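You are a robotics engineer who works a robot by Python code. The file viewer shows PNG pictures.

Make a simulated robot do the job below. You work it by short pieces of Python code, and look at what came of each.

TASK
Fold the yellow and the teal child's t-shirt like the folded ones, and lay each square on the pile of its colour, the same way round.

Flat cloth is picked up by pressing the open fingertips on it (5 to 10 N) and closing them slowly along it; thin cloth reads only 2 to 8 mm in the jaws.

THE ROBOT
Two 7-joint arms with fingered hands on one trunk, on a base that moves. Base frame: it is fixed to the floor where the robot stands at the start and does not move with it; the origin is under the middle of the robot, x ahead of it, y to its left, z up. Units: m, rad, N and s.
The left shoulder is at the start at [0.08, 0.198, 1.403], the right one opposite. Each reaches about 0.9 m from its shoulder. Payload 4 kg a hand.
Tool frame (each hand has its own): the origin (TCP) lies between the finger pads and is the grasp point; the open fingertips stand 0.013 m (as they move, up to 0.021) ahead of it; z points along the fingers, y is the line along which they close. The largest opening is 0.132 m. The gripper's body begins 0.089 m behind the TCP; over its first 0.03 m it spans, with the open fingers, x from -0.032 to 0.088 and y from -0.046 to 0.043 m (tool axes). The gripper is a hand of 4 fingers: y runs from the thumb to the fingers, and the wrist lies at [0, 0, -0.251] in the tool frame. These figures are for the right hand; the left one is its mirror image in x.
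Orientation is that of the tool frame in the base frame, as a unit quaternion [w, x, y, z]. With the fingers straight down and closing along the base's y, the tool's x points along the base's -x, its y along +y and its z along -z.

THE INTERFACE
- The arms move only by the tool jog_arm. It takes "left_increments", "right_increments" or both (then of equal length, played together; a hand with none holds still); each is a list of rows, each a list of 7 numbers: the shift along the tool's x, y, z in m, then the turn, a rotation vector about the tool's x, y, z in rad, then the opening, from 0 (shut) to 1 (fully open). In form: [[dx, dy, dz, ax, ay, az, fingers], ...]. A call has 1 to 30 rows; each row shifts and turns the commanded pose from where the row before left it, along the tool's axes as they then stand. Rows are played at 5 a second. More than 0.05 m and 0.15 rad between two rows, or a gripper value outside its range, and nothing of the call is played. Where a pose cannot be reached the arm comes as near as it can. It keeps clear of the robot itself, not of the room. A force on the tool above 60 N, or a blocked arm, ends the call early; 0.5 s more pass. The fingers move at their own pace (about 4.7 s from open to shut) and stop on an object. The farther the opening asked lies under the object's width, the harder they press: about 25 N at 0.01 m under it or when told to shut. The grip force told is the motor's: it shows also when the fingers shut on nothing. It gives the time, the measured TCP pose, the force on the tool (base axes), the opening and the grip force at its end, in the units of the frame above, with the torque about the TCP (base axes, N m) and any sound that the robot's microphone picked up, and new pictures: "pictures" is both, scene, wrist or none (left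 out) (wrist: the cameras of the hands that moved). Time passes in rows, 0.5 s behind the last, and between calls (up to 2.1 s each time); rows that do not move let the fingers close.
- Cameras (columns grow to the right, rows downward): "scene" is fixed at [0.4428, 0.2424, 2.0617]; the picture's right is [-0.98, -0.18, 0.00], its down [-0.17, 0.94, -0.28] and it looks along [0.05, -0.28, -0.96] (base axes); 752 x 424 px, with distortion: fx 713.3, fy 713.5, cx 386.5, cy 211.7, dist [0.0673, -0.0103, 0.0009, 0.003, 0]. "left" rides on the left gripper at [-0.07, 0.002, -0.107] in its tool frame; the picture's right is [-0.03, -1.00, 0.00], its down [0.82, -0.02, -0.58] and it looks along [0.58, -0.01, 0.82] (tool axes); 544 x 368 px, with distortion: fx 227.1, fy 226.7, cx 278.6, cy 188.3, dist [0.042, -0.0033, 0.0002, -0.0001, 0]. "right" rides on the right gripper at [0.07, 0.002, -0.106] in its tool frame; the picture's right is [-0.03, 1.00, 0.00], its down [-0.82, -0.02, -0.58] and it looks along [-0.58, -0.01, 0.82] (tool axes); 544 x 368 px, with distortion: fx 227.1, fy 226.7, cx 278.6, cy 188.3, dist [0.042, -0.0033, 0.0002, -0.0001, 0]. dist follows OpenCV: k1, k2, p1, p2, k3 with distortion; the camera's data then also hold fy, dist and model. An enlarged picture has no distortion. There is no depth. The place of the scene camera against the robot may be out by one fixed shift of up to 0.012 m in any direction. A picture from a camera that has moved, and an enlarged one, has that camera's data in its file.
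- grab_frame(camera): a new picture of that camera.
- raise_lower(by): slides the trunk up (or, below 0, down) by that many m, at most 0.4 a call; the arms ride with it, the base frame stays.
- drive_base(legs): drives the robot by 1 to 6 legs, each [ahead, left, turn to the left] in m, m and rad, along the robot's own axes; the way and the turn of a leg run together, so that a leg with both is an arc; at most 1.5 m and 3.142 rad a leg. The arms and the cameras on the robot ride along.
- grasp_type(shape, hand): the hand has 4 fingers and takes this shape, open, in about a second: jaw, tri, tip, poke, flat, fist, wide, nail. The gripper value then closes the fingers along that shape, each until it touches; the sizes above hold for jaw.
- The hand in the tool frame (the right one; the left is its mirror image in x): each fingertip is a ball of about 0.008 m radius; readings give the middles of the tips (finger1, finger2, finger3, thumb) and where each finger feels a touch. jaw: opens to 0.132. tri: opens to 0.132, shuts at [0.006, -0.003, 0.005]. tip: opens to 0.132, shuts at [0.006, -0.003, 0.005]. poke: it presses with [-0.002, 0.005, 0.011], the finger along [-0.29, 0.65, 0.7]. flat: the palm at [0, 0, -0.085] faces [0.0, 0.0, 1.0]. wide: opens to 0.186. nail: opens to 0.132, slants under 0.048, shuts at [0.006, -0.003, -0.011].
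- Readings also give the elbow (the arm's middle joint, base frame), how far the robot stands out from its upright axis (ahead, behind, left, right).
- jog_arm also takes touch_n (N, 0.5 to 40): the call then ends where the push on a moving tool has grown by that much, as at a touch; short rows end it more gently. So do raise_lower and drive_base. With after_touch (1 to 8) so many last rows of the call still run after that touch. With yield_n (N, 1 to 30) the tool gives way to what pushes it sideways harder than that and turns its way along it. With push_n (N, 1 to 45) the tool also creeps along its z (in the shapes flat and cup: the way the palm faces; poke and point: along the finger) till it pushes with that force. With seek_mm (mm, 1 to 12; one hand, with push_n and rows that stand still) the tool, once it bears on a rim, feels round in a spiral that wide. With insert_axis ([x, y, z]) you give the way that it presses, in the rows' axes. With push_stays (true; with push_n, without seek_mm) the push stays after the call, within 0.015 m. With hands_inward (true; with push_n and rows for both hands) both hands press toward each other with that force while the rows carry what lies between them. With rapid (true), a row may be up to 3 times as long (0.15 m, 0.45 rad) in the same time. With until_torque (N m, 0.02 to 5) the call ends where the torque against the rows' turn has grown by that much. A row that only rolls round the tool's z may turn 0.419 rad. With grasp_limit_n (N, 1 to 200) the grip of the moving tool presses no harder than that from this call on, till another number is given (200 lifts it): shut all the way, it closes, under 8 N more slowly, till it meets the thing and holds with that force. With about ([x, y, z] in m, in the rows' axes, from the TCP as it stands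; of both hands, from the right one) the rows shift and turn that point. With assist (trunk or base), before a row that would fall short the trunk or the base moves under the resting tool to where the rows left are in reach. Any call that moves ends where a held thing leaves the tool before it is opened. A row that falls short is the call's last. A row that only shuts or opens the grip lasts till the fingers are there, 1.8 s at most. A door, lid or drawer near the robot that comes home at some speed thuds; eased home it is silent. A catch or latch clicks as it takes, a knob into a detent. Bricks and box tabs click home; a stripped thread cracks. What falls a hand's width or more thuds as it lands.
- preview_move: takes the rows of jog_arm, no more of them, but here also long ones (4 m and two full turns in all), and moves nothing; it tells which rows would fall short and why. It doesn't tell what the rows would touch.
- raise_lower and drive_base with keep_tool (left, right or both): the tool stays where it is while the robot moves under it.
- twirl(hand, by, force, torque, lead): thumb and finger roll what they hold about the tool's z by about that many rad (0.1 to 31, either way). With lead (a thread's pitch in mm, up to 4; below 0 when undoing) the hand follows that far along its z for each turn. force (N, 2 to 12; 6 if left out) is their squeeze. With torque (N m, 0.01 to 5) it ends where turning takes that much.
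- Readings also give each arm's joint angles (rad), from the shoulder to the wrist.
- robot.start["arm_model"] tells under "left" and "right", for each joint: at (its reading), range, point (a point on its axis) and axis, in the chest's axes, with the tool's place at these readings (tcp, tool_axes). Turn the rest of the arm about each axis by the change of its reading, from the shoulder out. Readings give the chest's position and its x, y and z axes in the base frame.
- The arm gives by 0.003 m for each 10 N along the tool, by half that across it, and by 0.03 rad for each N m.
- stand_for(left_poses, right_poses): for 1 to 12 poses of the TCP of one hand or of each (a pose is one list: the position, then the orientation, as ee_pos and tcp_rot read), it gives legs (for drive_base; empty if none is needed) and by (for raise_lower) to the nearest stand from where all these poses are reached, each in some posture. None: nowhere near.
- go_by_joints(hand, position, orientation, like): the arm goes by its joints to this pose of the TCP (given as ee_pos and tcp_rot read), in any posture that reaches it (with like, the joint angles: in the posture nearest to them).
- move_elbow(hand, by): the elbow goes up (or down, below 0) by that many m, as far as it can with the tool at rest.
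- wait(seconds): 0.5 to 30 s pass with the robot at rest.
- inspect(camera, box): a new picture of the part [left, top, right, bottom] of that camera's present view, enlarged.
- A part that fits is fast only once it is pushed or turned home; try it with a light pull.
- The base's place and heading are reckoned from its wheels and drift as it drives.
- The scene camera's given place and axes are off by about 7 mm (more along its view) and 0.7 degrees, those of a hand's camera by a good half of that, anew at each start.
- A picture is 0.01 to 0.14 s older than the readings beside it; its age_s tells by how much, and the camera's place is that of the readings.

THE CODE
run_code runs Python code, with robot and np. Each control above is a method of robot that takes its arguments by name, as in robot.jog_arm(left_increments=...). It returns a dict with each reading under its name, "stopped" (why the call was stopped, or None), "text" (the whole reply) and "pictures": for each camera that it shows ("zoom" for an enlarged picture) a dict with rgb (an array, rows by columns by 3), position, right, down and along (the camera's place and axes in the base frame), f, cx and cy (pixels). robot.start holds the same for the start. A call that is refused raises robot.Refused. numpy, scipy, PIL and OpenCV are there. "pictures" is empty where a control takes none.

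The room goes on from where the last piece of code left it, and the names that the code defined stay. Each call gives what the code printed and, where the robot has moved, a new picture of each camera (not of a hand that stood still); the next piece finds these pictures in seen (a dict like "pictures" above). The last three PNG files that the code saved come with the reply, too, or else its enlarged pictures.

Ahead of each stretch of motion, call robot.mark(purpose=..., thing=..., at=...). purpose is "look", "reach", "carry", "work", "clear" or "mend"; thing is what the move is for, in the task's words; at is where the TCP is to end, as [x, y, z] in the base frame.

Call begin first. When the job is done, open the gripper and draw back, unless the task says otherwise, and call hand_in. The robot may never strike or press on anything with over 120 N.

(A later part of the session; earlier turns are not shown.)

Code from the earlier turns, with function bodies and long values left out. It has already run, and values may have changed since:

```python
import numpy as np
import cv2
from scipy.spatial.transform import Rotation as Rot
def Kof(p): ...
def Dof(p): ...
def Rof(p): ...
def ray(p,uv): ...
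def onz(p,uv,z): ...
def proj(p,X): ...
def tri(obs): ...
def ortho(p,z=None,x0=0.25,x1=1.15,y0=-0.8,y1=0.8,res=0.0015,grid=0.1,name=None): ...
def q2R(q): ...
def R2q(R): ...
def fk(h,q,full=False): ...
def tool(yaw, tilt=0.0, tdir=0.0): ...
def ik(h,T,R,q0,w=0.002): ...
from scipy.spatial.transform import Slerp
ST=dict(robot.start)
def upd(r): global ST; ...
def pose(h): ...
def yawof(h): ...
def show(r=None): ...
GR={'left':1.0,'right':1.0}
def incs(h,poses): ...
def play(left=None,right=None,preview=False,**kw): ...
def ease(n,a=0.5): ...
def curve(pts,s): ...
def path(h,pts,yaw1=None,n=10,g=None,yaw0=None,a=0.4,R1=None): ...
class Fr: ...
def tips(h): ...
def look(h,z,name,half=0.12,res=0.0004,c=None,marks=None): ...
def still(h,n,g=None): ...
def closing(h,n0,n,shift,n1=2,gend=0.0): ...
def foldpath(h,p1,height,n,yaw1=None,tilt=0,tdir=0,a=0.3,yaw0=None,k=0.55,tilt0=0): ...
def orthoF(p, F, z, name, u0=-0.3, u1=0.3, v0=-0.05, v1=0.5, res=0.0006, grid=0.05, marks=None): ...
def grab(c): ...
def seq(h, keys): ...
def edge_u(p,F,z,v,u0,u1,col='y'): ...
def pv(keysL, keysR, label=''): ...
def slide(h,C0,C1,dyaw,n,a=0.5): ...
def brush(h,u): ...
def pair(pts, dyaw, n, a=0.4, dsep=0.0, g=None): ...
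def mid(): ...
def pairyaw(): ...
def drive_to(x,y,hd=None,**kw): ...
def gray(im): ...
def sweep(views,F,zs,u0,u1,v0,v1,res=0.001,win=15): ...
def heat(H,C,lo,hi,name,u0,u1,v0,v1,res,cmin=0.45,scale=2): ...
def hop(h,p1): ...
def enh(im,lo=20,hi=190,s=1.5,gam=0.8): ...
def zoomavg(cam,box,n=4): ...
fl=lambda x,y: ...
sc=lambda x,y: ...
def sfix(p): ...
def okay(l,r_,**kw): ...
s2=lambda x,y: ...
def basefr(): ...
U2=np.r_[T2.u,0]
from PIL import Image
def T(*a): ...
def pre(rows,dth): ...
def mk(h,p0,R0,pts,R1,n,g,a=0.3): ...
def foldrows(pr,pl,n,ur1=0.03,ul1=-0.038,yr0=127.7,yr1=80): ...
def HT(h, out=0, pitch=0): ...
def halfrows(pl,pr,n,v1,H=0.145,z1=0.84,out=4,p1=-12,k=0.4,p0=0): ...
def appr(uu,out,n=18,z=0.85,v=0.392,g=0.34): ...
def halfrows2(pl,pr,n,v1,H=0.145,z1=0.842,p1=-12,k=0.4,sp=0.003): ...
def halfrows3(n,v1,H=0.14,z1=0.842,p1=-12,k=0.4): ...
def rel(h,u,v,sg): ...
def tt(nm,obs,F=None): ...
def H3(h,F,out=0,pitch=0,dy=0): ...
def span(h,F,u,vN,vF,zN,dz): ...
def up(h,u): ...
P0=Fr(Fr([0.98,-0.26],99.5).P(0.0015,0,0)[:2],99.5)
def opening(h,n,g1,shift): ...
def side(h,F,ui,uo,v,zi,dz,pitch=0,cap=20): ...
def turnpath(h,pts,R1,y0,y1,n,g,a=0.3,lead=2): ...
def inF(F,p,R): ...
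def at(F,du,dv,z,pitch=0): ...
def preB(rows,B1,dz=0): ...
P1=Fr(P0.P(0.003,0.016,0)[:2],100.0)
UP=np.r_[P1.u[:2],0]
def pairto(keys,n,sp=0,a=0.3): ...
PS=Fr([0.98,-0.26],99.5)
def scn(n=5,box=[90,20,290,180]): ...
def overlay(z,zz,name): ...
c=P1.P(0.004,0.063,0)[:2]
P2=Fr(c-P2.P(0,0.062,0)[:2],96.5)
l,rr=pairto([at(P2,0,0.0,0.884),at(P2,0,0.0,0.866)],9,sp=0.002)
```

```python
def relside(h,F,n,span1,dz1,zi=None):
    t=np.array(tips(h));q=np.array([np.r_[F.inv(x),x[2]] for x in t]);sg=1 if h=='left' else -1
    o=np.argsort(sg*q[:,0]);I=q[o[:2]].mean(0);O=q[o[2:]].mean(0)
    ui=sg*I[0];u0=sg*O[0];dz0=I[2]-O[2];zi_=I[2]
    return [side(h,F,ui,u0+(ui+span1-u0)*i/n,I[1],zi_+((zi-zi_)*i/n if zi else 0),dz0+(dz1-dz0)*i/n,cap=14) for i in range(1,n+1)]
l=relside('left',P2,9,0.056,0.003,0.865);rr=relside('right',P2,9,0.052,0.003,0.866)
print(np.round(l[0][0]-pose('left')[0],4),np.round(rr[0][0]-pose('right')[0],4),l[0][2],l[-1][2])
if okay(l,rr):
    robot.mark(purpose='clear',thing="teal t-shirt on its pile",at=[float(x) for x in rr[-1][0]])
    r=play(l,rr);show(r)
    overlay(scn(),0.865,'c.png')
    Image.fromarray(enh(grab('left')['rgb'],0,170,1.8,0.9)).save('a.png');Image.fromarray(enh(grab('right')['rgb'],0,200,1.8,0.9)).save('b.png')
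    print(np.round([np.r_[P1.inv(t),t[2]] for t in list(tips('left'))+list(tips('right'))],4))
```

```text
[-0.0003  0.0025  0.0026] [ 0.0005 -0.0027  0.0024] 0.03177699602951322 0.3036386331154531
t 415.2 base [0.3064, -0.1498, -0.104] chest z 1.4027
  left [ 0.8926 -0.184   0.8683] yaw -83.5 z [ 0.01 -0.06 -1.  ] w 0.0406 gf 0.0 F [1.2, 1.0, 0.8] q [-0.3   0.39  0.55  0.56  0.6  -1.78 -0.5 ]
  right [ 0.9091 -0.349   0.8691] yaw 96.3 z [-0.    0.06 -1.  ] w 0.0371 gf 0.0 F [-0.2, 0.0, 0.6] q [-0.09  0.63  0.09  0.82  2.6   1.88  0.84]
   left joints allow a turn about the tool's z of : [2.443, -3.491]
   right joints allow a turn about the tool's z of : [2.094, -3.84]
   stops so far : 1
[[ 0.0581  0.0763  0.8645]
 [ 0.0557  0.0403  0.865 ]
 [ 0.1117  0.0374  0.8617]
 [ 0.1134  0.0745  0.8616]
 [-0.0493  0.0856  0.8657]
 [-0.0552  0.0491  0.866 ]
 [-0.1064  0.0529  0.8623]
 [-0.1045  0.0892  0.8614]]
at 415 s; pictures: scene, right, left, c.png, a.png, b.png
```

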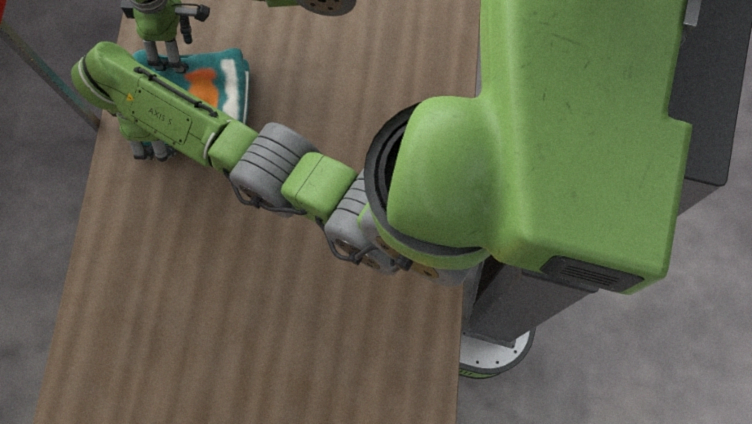

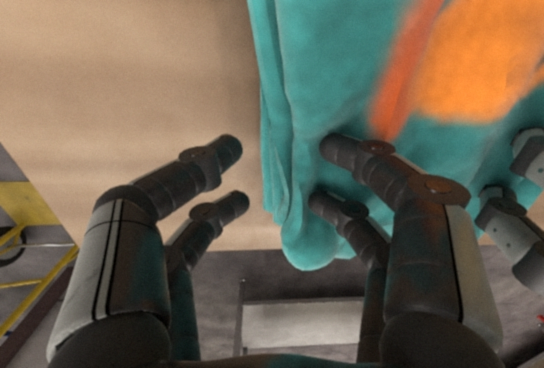

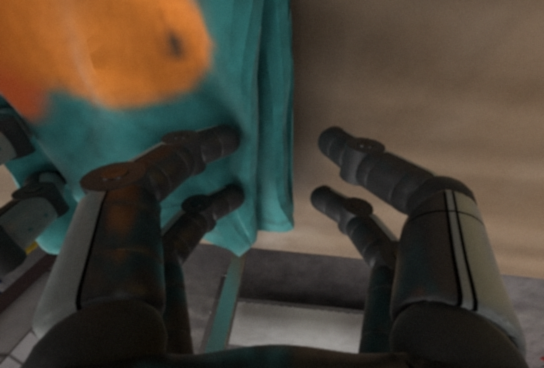

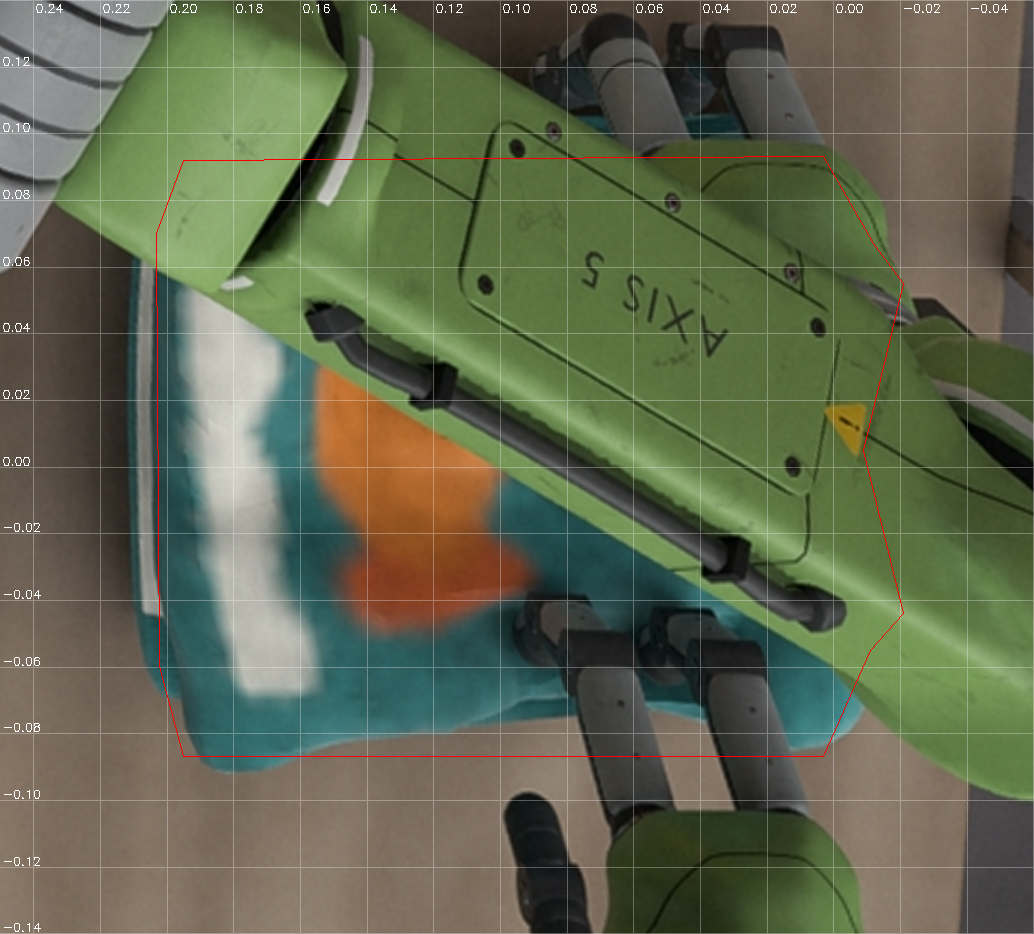

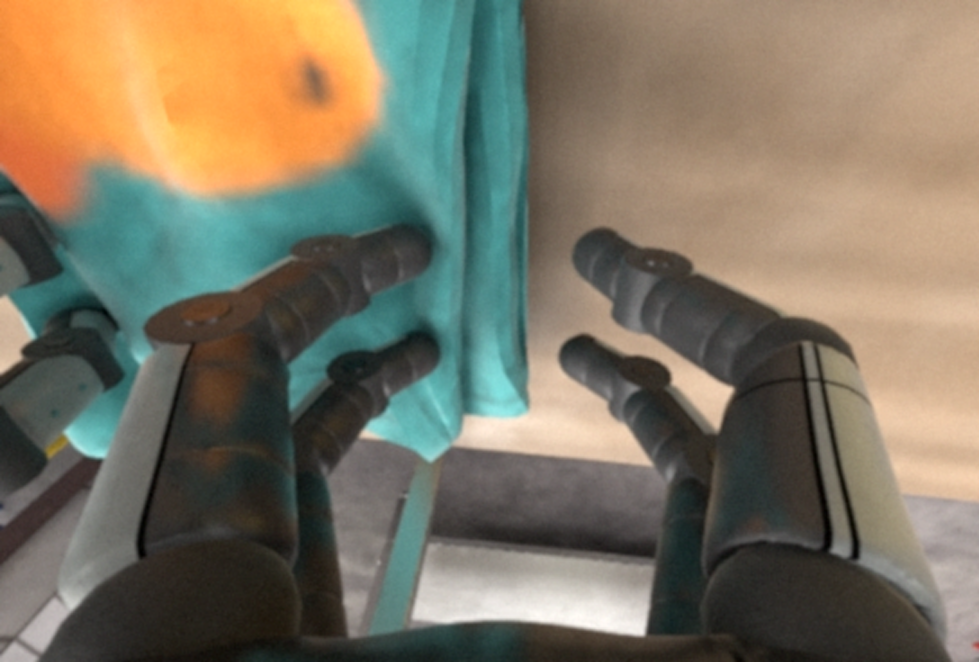

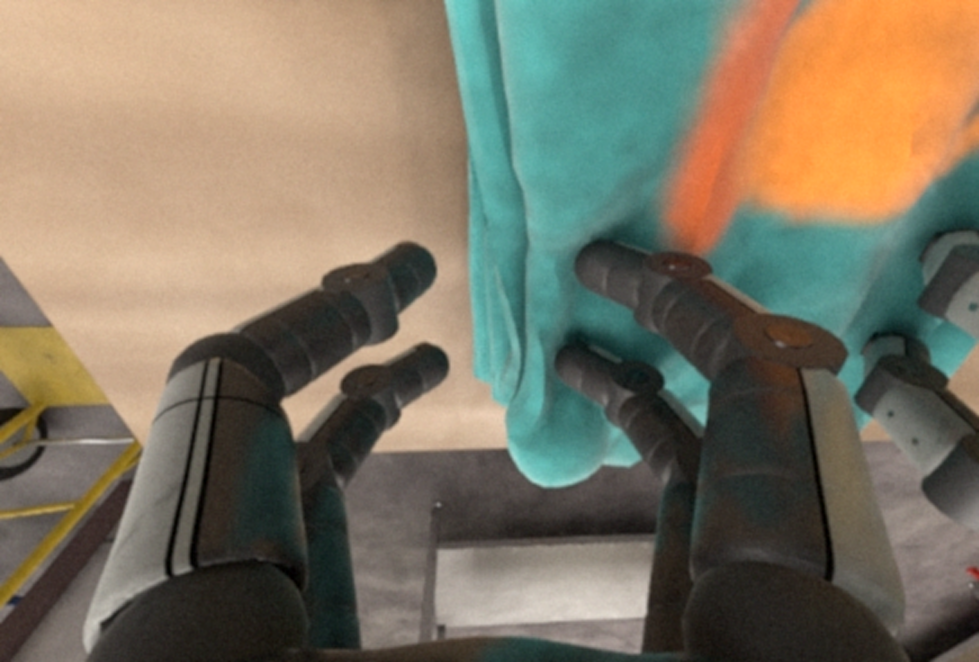

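```python
def away(h,sg):
    p,R=pose(h);q=p+sg*0.013*UP
    a=seq(h,[(3,q,None,None)])
    return a+mk(h,q,R,[q+[0,0,0.04]+sg*0.004*UP,P1.P(sg*0.105,0.13,0.97),P1.P(sg*0.11,0.22,1.0)],tool(P1.yaw-180 if h=='left' else P1.yaw,8,P1.yaw-180 if h=='left' else P1.yaw),12,GR[h])
l=away('left',1);rr=away('right',-1)
if okay(l,rr):
    robot.mark(purpose='clear',thing="teal t-shirt on its pile",at=[float(x) for x in rr[-1][0]])
    r=play(l,rr);show(r)
    overlay(scn(),0.865,'c.png')
    orthoF(grab('left'),P1,0.86,'a.png',-0.14,0.14,-0.06,0.25,res=0.0004,grid=0.02)
    orthoF(grab('right'),P1,0.86,'b.png',-0.14,0.14,-0.06,0.25,res=0.0004,grid=0.02)
```

```text
t 418.8 base [0.3064, -0.1498, -0.104] chest z 1.4054
  left [ 0.7275 -0.1889  0.9997] yaw -80.1 z [ 0.02 -0.13 -0.99] w 0.0406 gf 0.1 F [0.9, 0.9, -0.4] q [-0.44 -0.51  1.36  1.08  0.97 -2.33  0.05]
  right [ 0.7666 -0.405   1.0009] yaw 100.3 z [-0.03  0.13 -0.99] w 0.0359 gf 0.1 F [1.3, -0.2, 1.3] q [ 0.09 -0.14  0.96  1.2   1.97  2.88 -0.06]
   left joints allow a turn about the tool's z of : [3.491, -2.967]
   right joints allow a turn about the tool's z of : [2.967, -3.316]
   stops so far : 1
at 419 s; pictures: scene, right, left, c.png, a.png, b.png
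```

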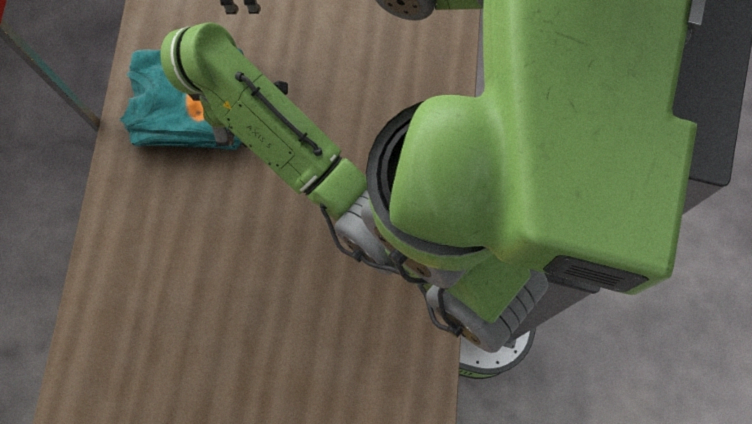

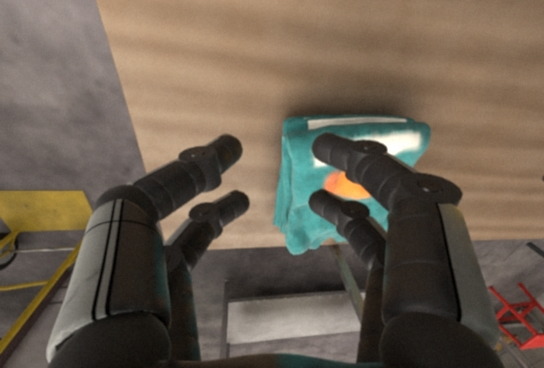

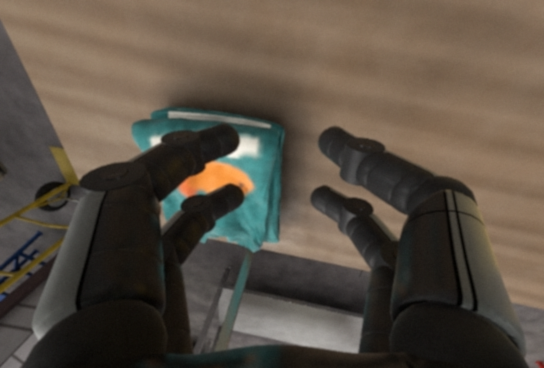

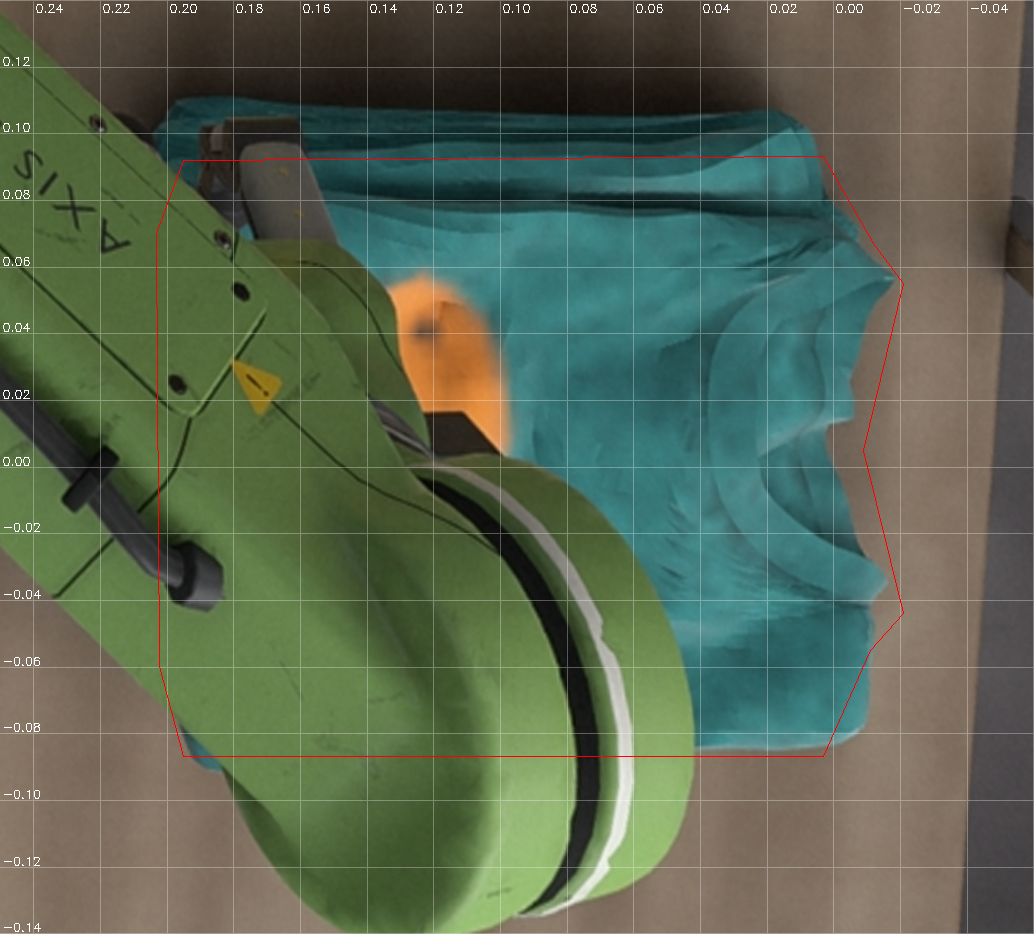

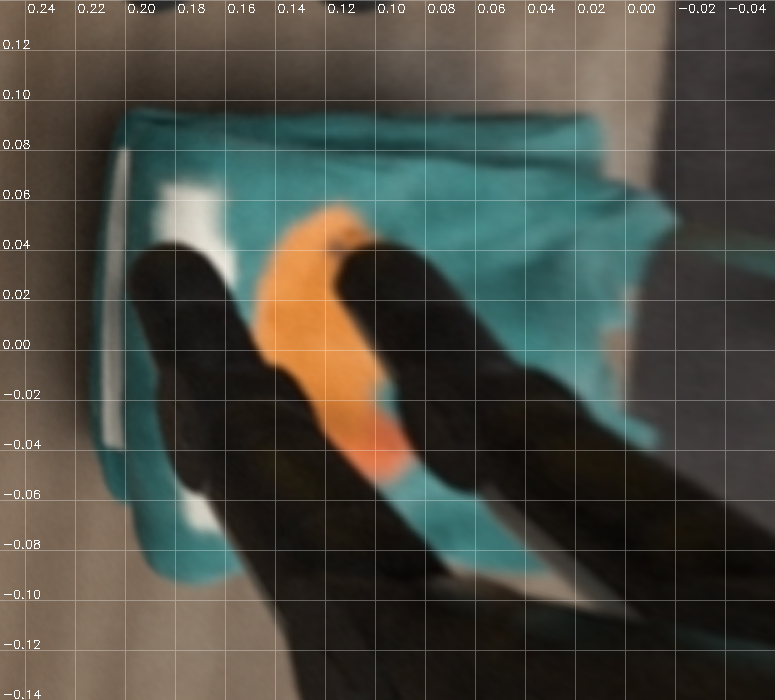

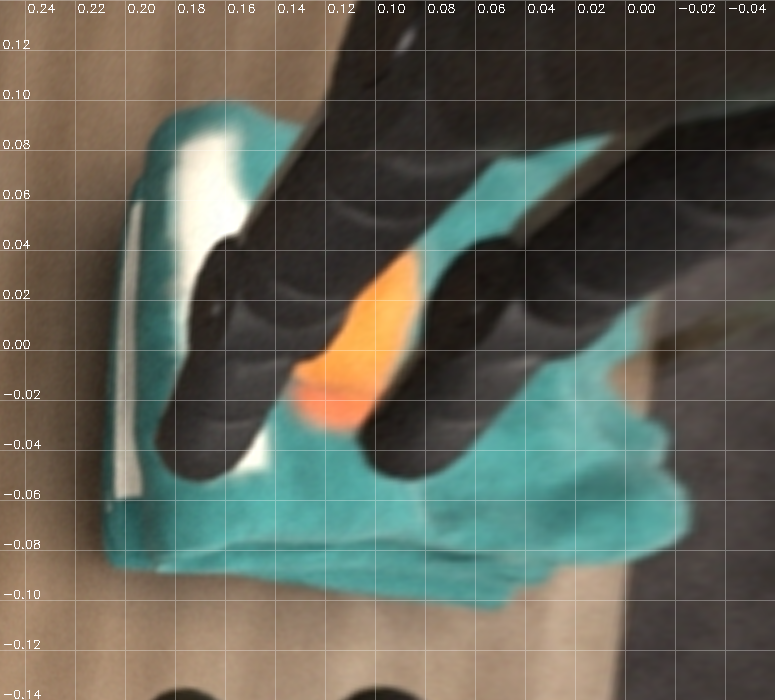

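```python
Image.fromarray(np.hstack([enh(zoomavg('left',[120,90,310,270],5)['rgb'],0,150,1.2,0.85),enh(zoomavg('right',[255,95,445,275],5)['rgb'],0,200,1.2,0.9)])).save('a.png')
l=path('left',[[0.665,-0.03,1.02]],n=9,R1=pose('left')[1]);rr=path('right',[[0.69,-0.43,1.02]],n=9,R1=pose('right')[1])
if okay(l,rr):
    robot.mark(purpose='clear',thing="hands away from the teal pile",at=[0.69,-0.43,1.02])
    r=play(l,rr);show(r)
    z=scn(8,[105,30,275,170]);overlay(z,0.868,'c.png');Image.fromarray(enh(z['rgb'],0,150,1.5,0.85)).save('b.png')
```

```text
t 421.2 base [0.3064, -0.1498, -0.104] chest z 1.4093
  left [ 0.6641 -0.0296  1.0196] yaw -80.1 z [ 0.02 -0.14 -0.99] w 0.0406 gf 0.1 F [0.6, -0.1, 0.6] q [-0.02 -1.03  1.45  1.55  1.12 -2.49 -0.24]
  right [ 0.6895 -0.4297  1.0204] yaw 100.2 z [-0.03  0.13 -0.99] w 0.0359 gf 0.2 F [-0.4, -0.1, 0.1] q [ 0.21 -0.56  1.35  1.22  1.96  2.88 -0.18]
   left joints allow a turn about the tool's z of : [2.967, -3.316]
   right joints allow a turn about the tool's z of : [3.142, -0.698]
   stops so far : 1
at 421 s; pictures: scene, right, left, a.png, c.png, b.png
```

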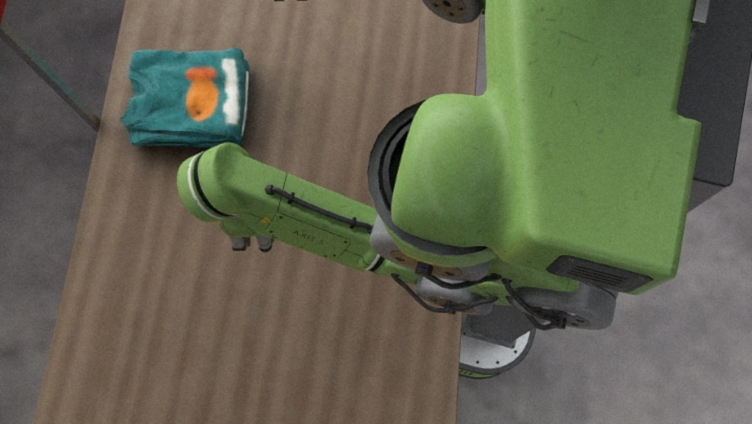

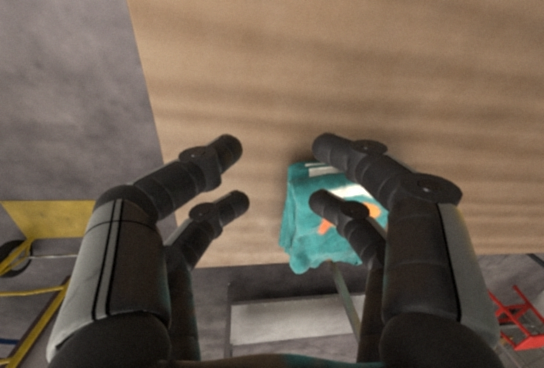

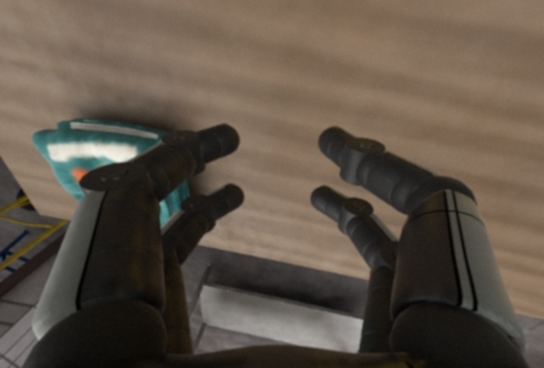

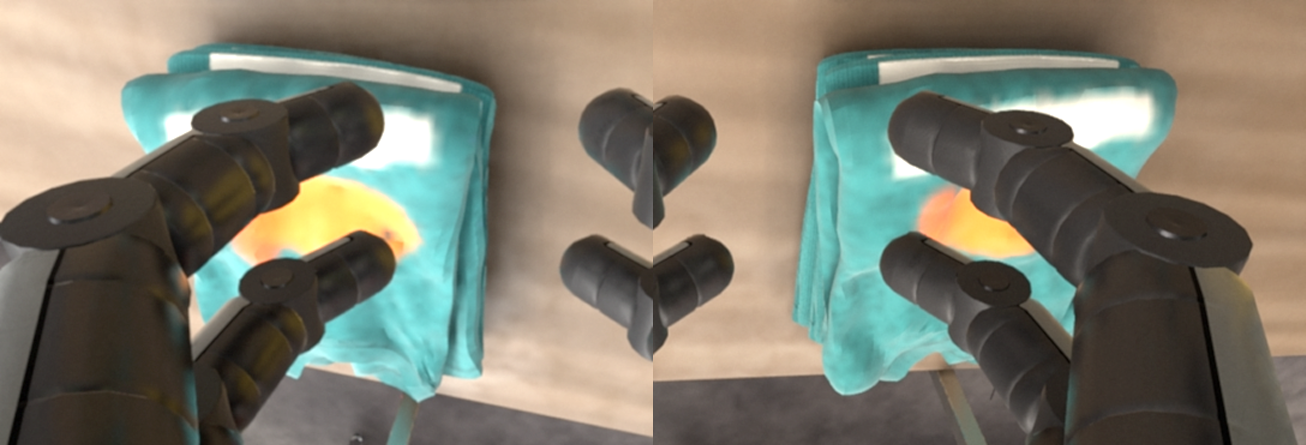

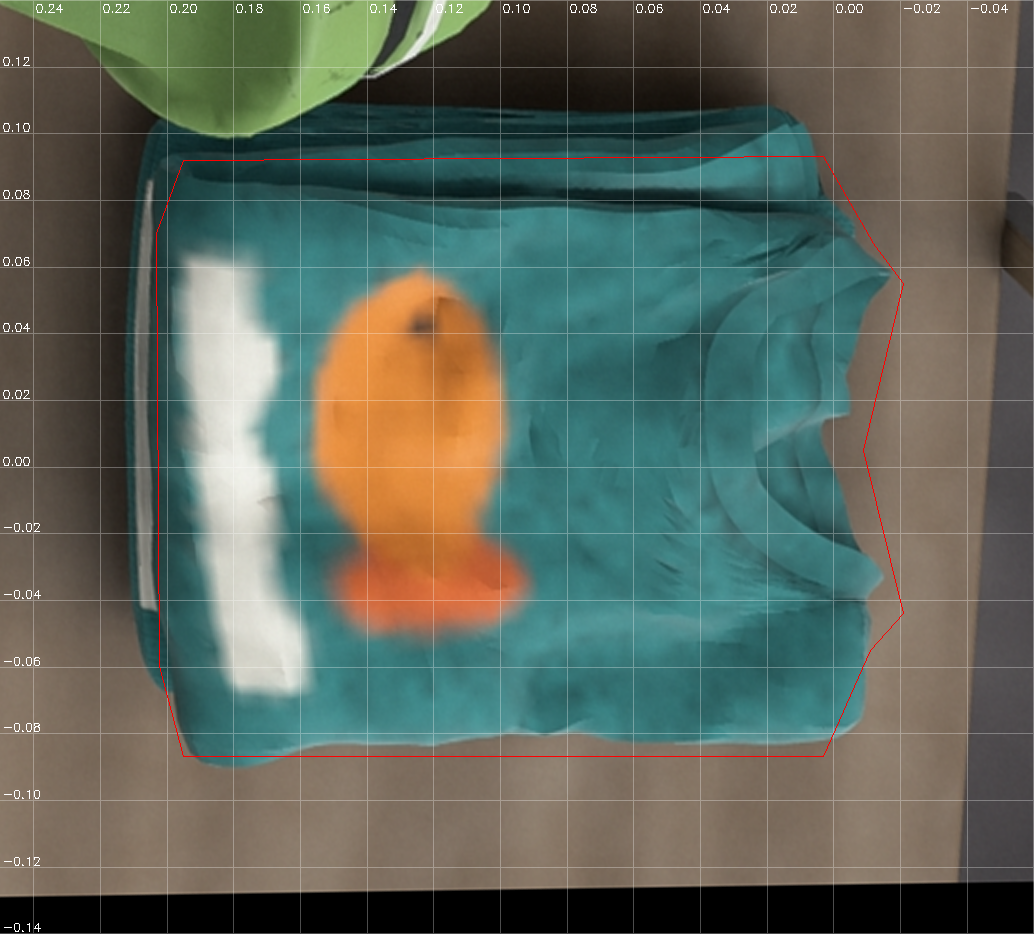

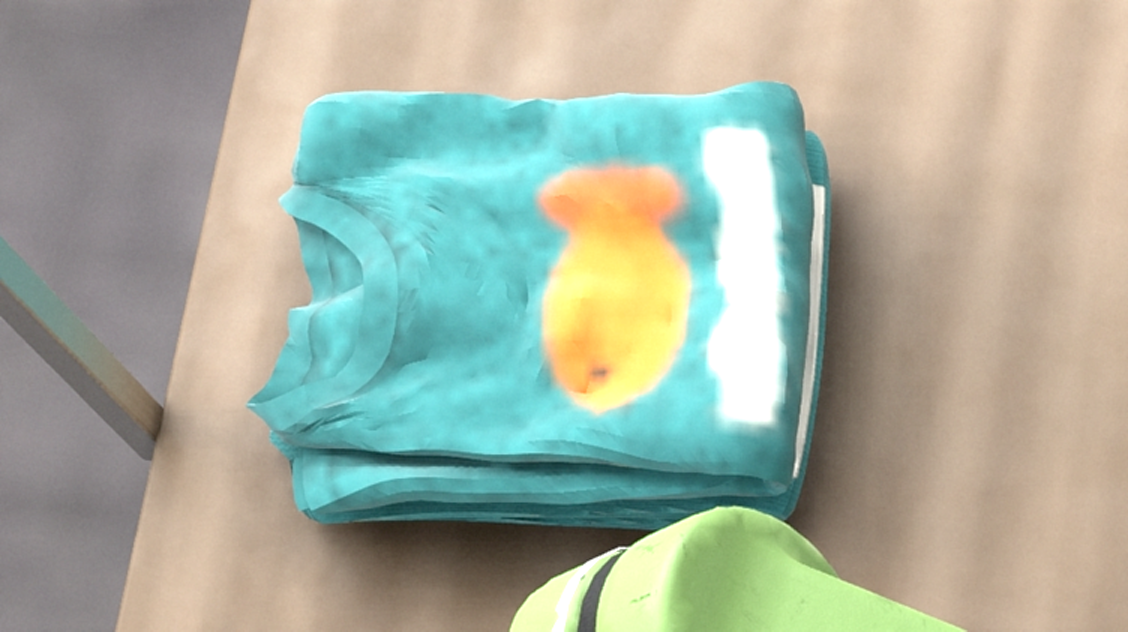

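```python
zr=zoomavg('right',[270,150,390,285],8);Image.fromarray(enh(zr['rgb'],0,210,2.0,0.95)).save('a.png')
zl=zoomavg('left',[20,105,200,240],8);Image.fromarray(enh(zl['rgb'],0,150,1.8,0.85)).save('b.png')
Image.fromarray(enh(zoomavg('left',[400,120,544,368],6)['rgb'],0,150,1.5,0.85)).save('c.png')
for h in('left','right'):
    g=grab(h);print(h,proj(g,np.array([[0.61,0.647,0.86]])))
```

```text
left [[1040.3957  216.5111]]
right [[914.8718 123.6725]]
at 421 s; pictures: a.png, b.png, c.png
```

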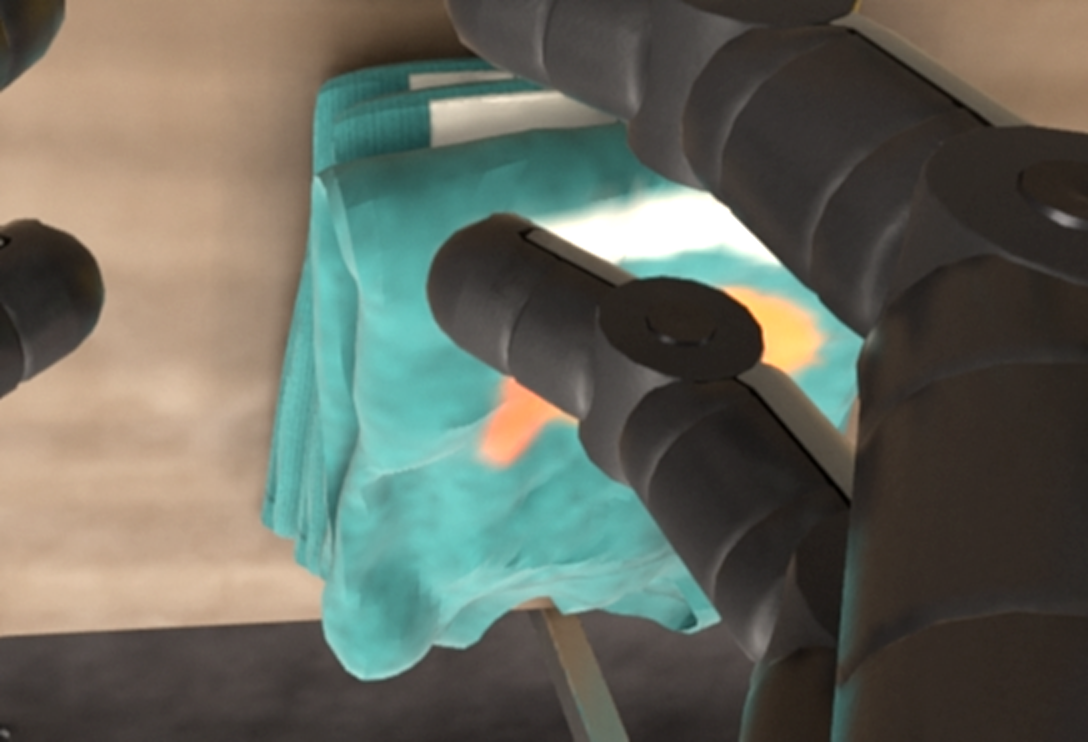

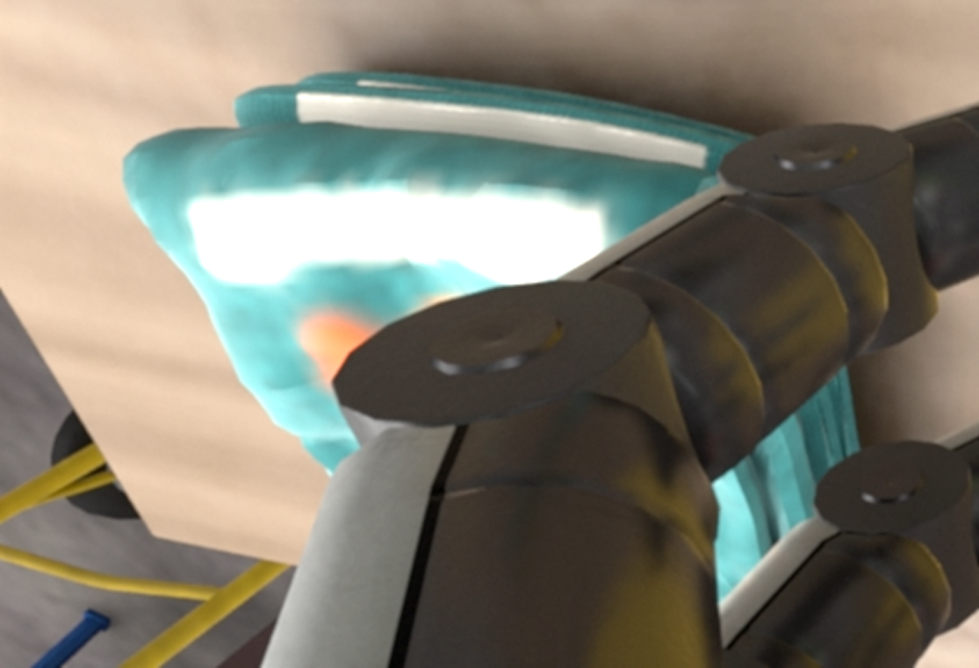

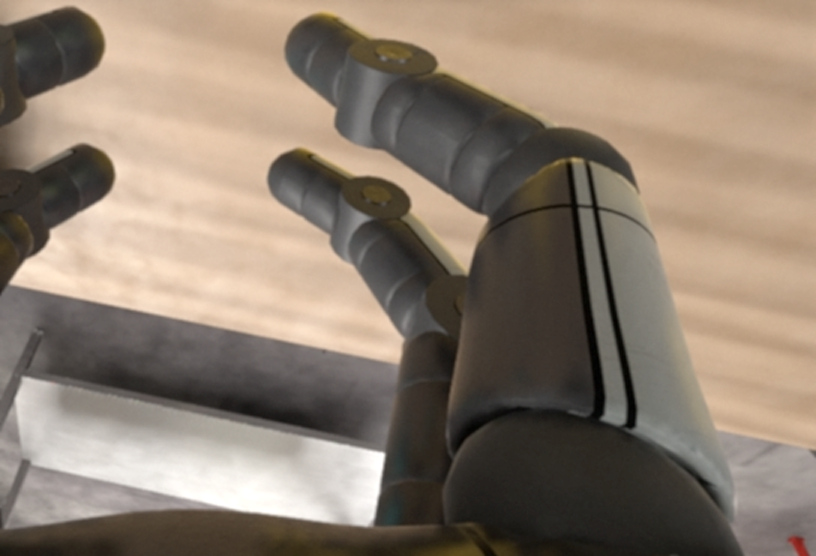

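```python
zz=dict(z);zz['position']=z['position']+np.r_[P1.o-PS.o,0]
for nm,a,b in(('right shoulder',(375,678),(302,125)),('left collar tip',(718,622),(248,404)),('right collar tip',(470,647),(280,200)),('fish tail',(495,465),(538,197)),('pile print corner',(430,100),(826,186))):
    tt(nm,[(zr,(a[0]/2,a[1]/2)),(zz,(b[0]/1.5,b[1]/1.5))],P1)
print(ST['left_gripper_width'],ST['right_gripper_width'])
```

```text
right shoulder [-0.0675 -0.0089] 0.8712 [0.0025 0.0025]
left collar tip [ 0.0577 -0.0167] 0.8652 [0.0015 0.0015]
right collar tip [-0.0337 -0.0145] 0.8635 [0.0014 0.0014]
fish tail [-0.0345  0.091 ] 0.872 [0.0023 0.0023]
pile print corner [-0.0542  0.2021] 0.8435 [0.0019 0.0019]
0.0406 0.0359
at 421 s; pictures: none, as the robot has not moved
```

Request:
hand_in()

```text
Handed in.
```

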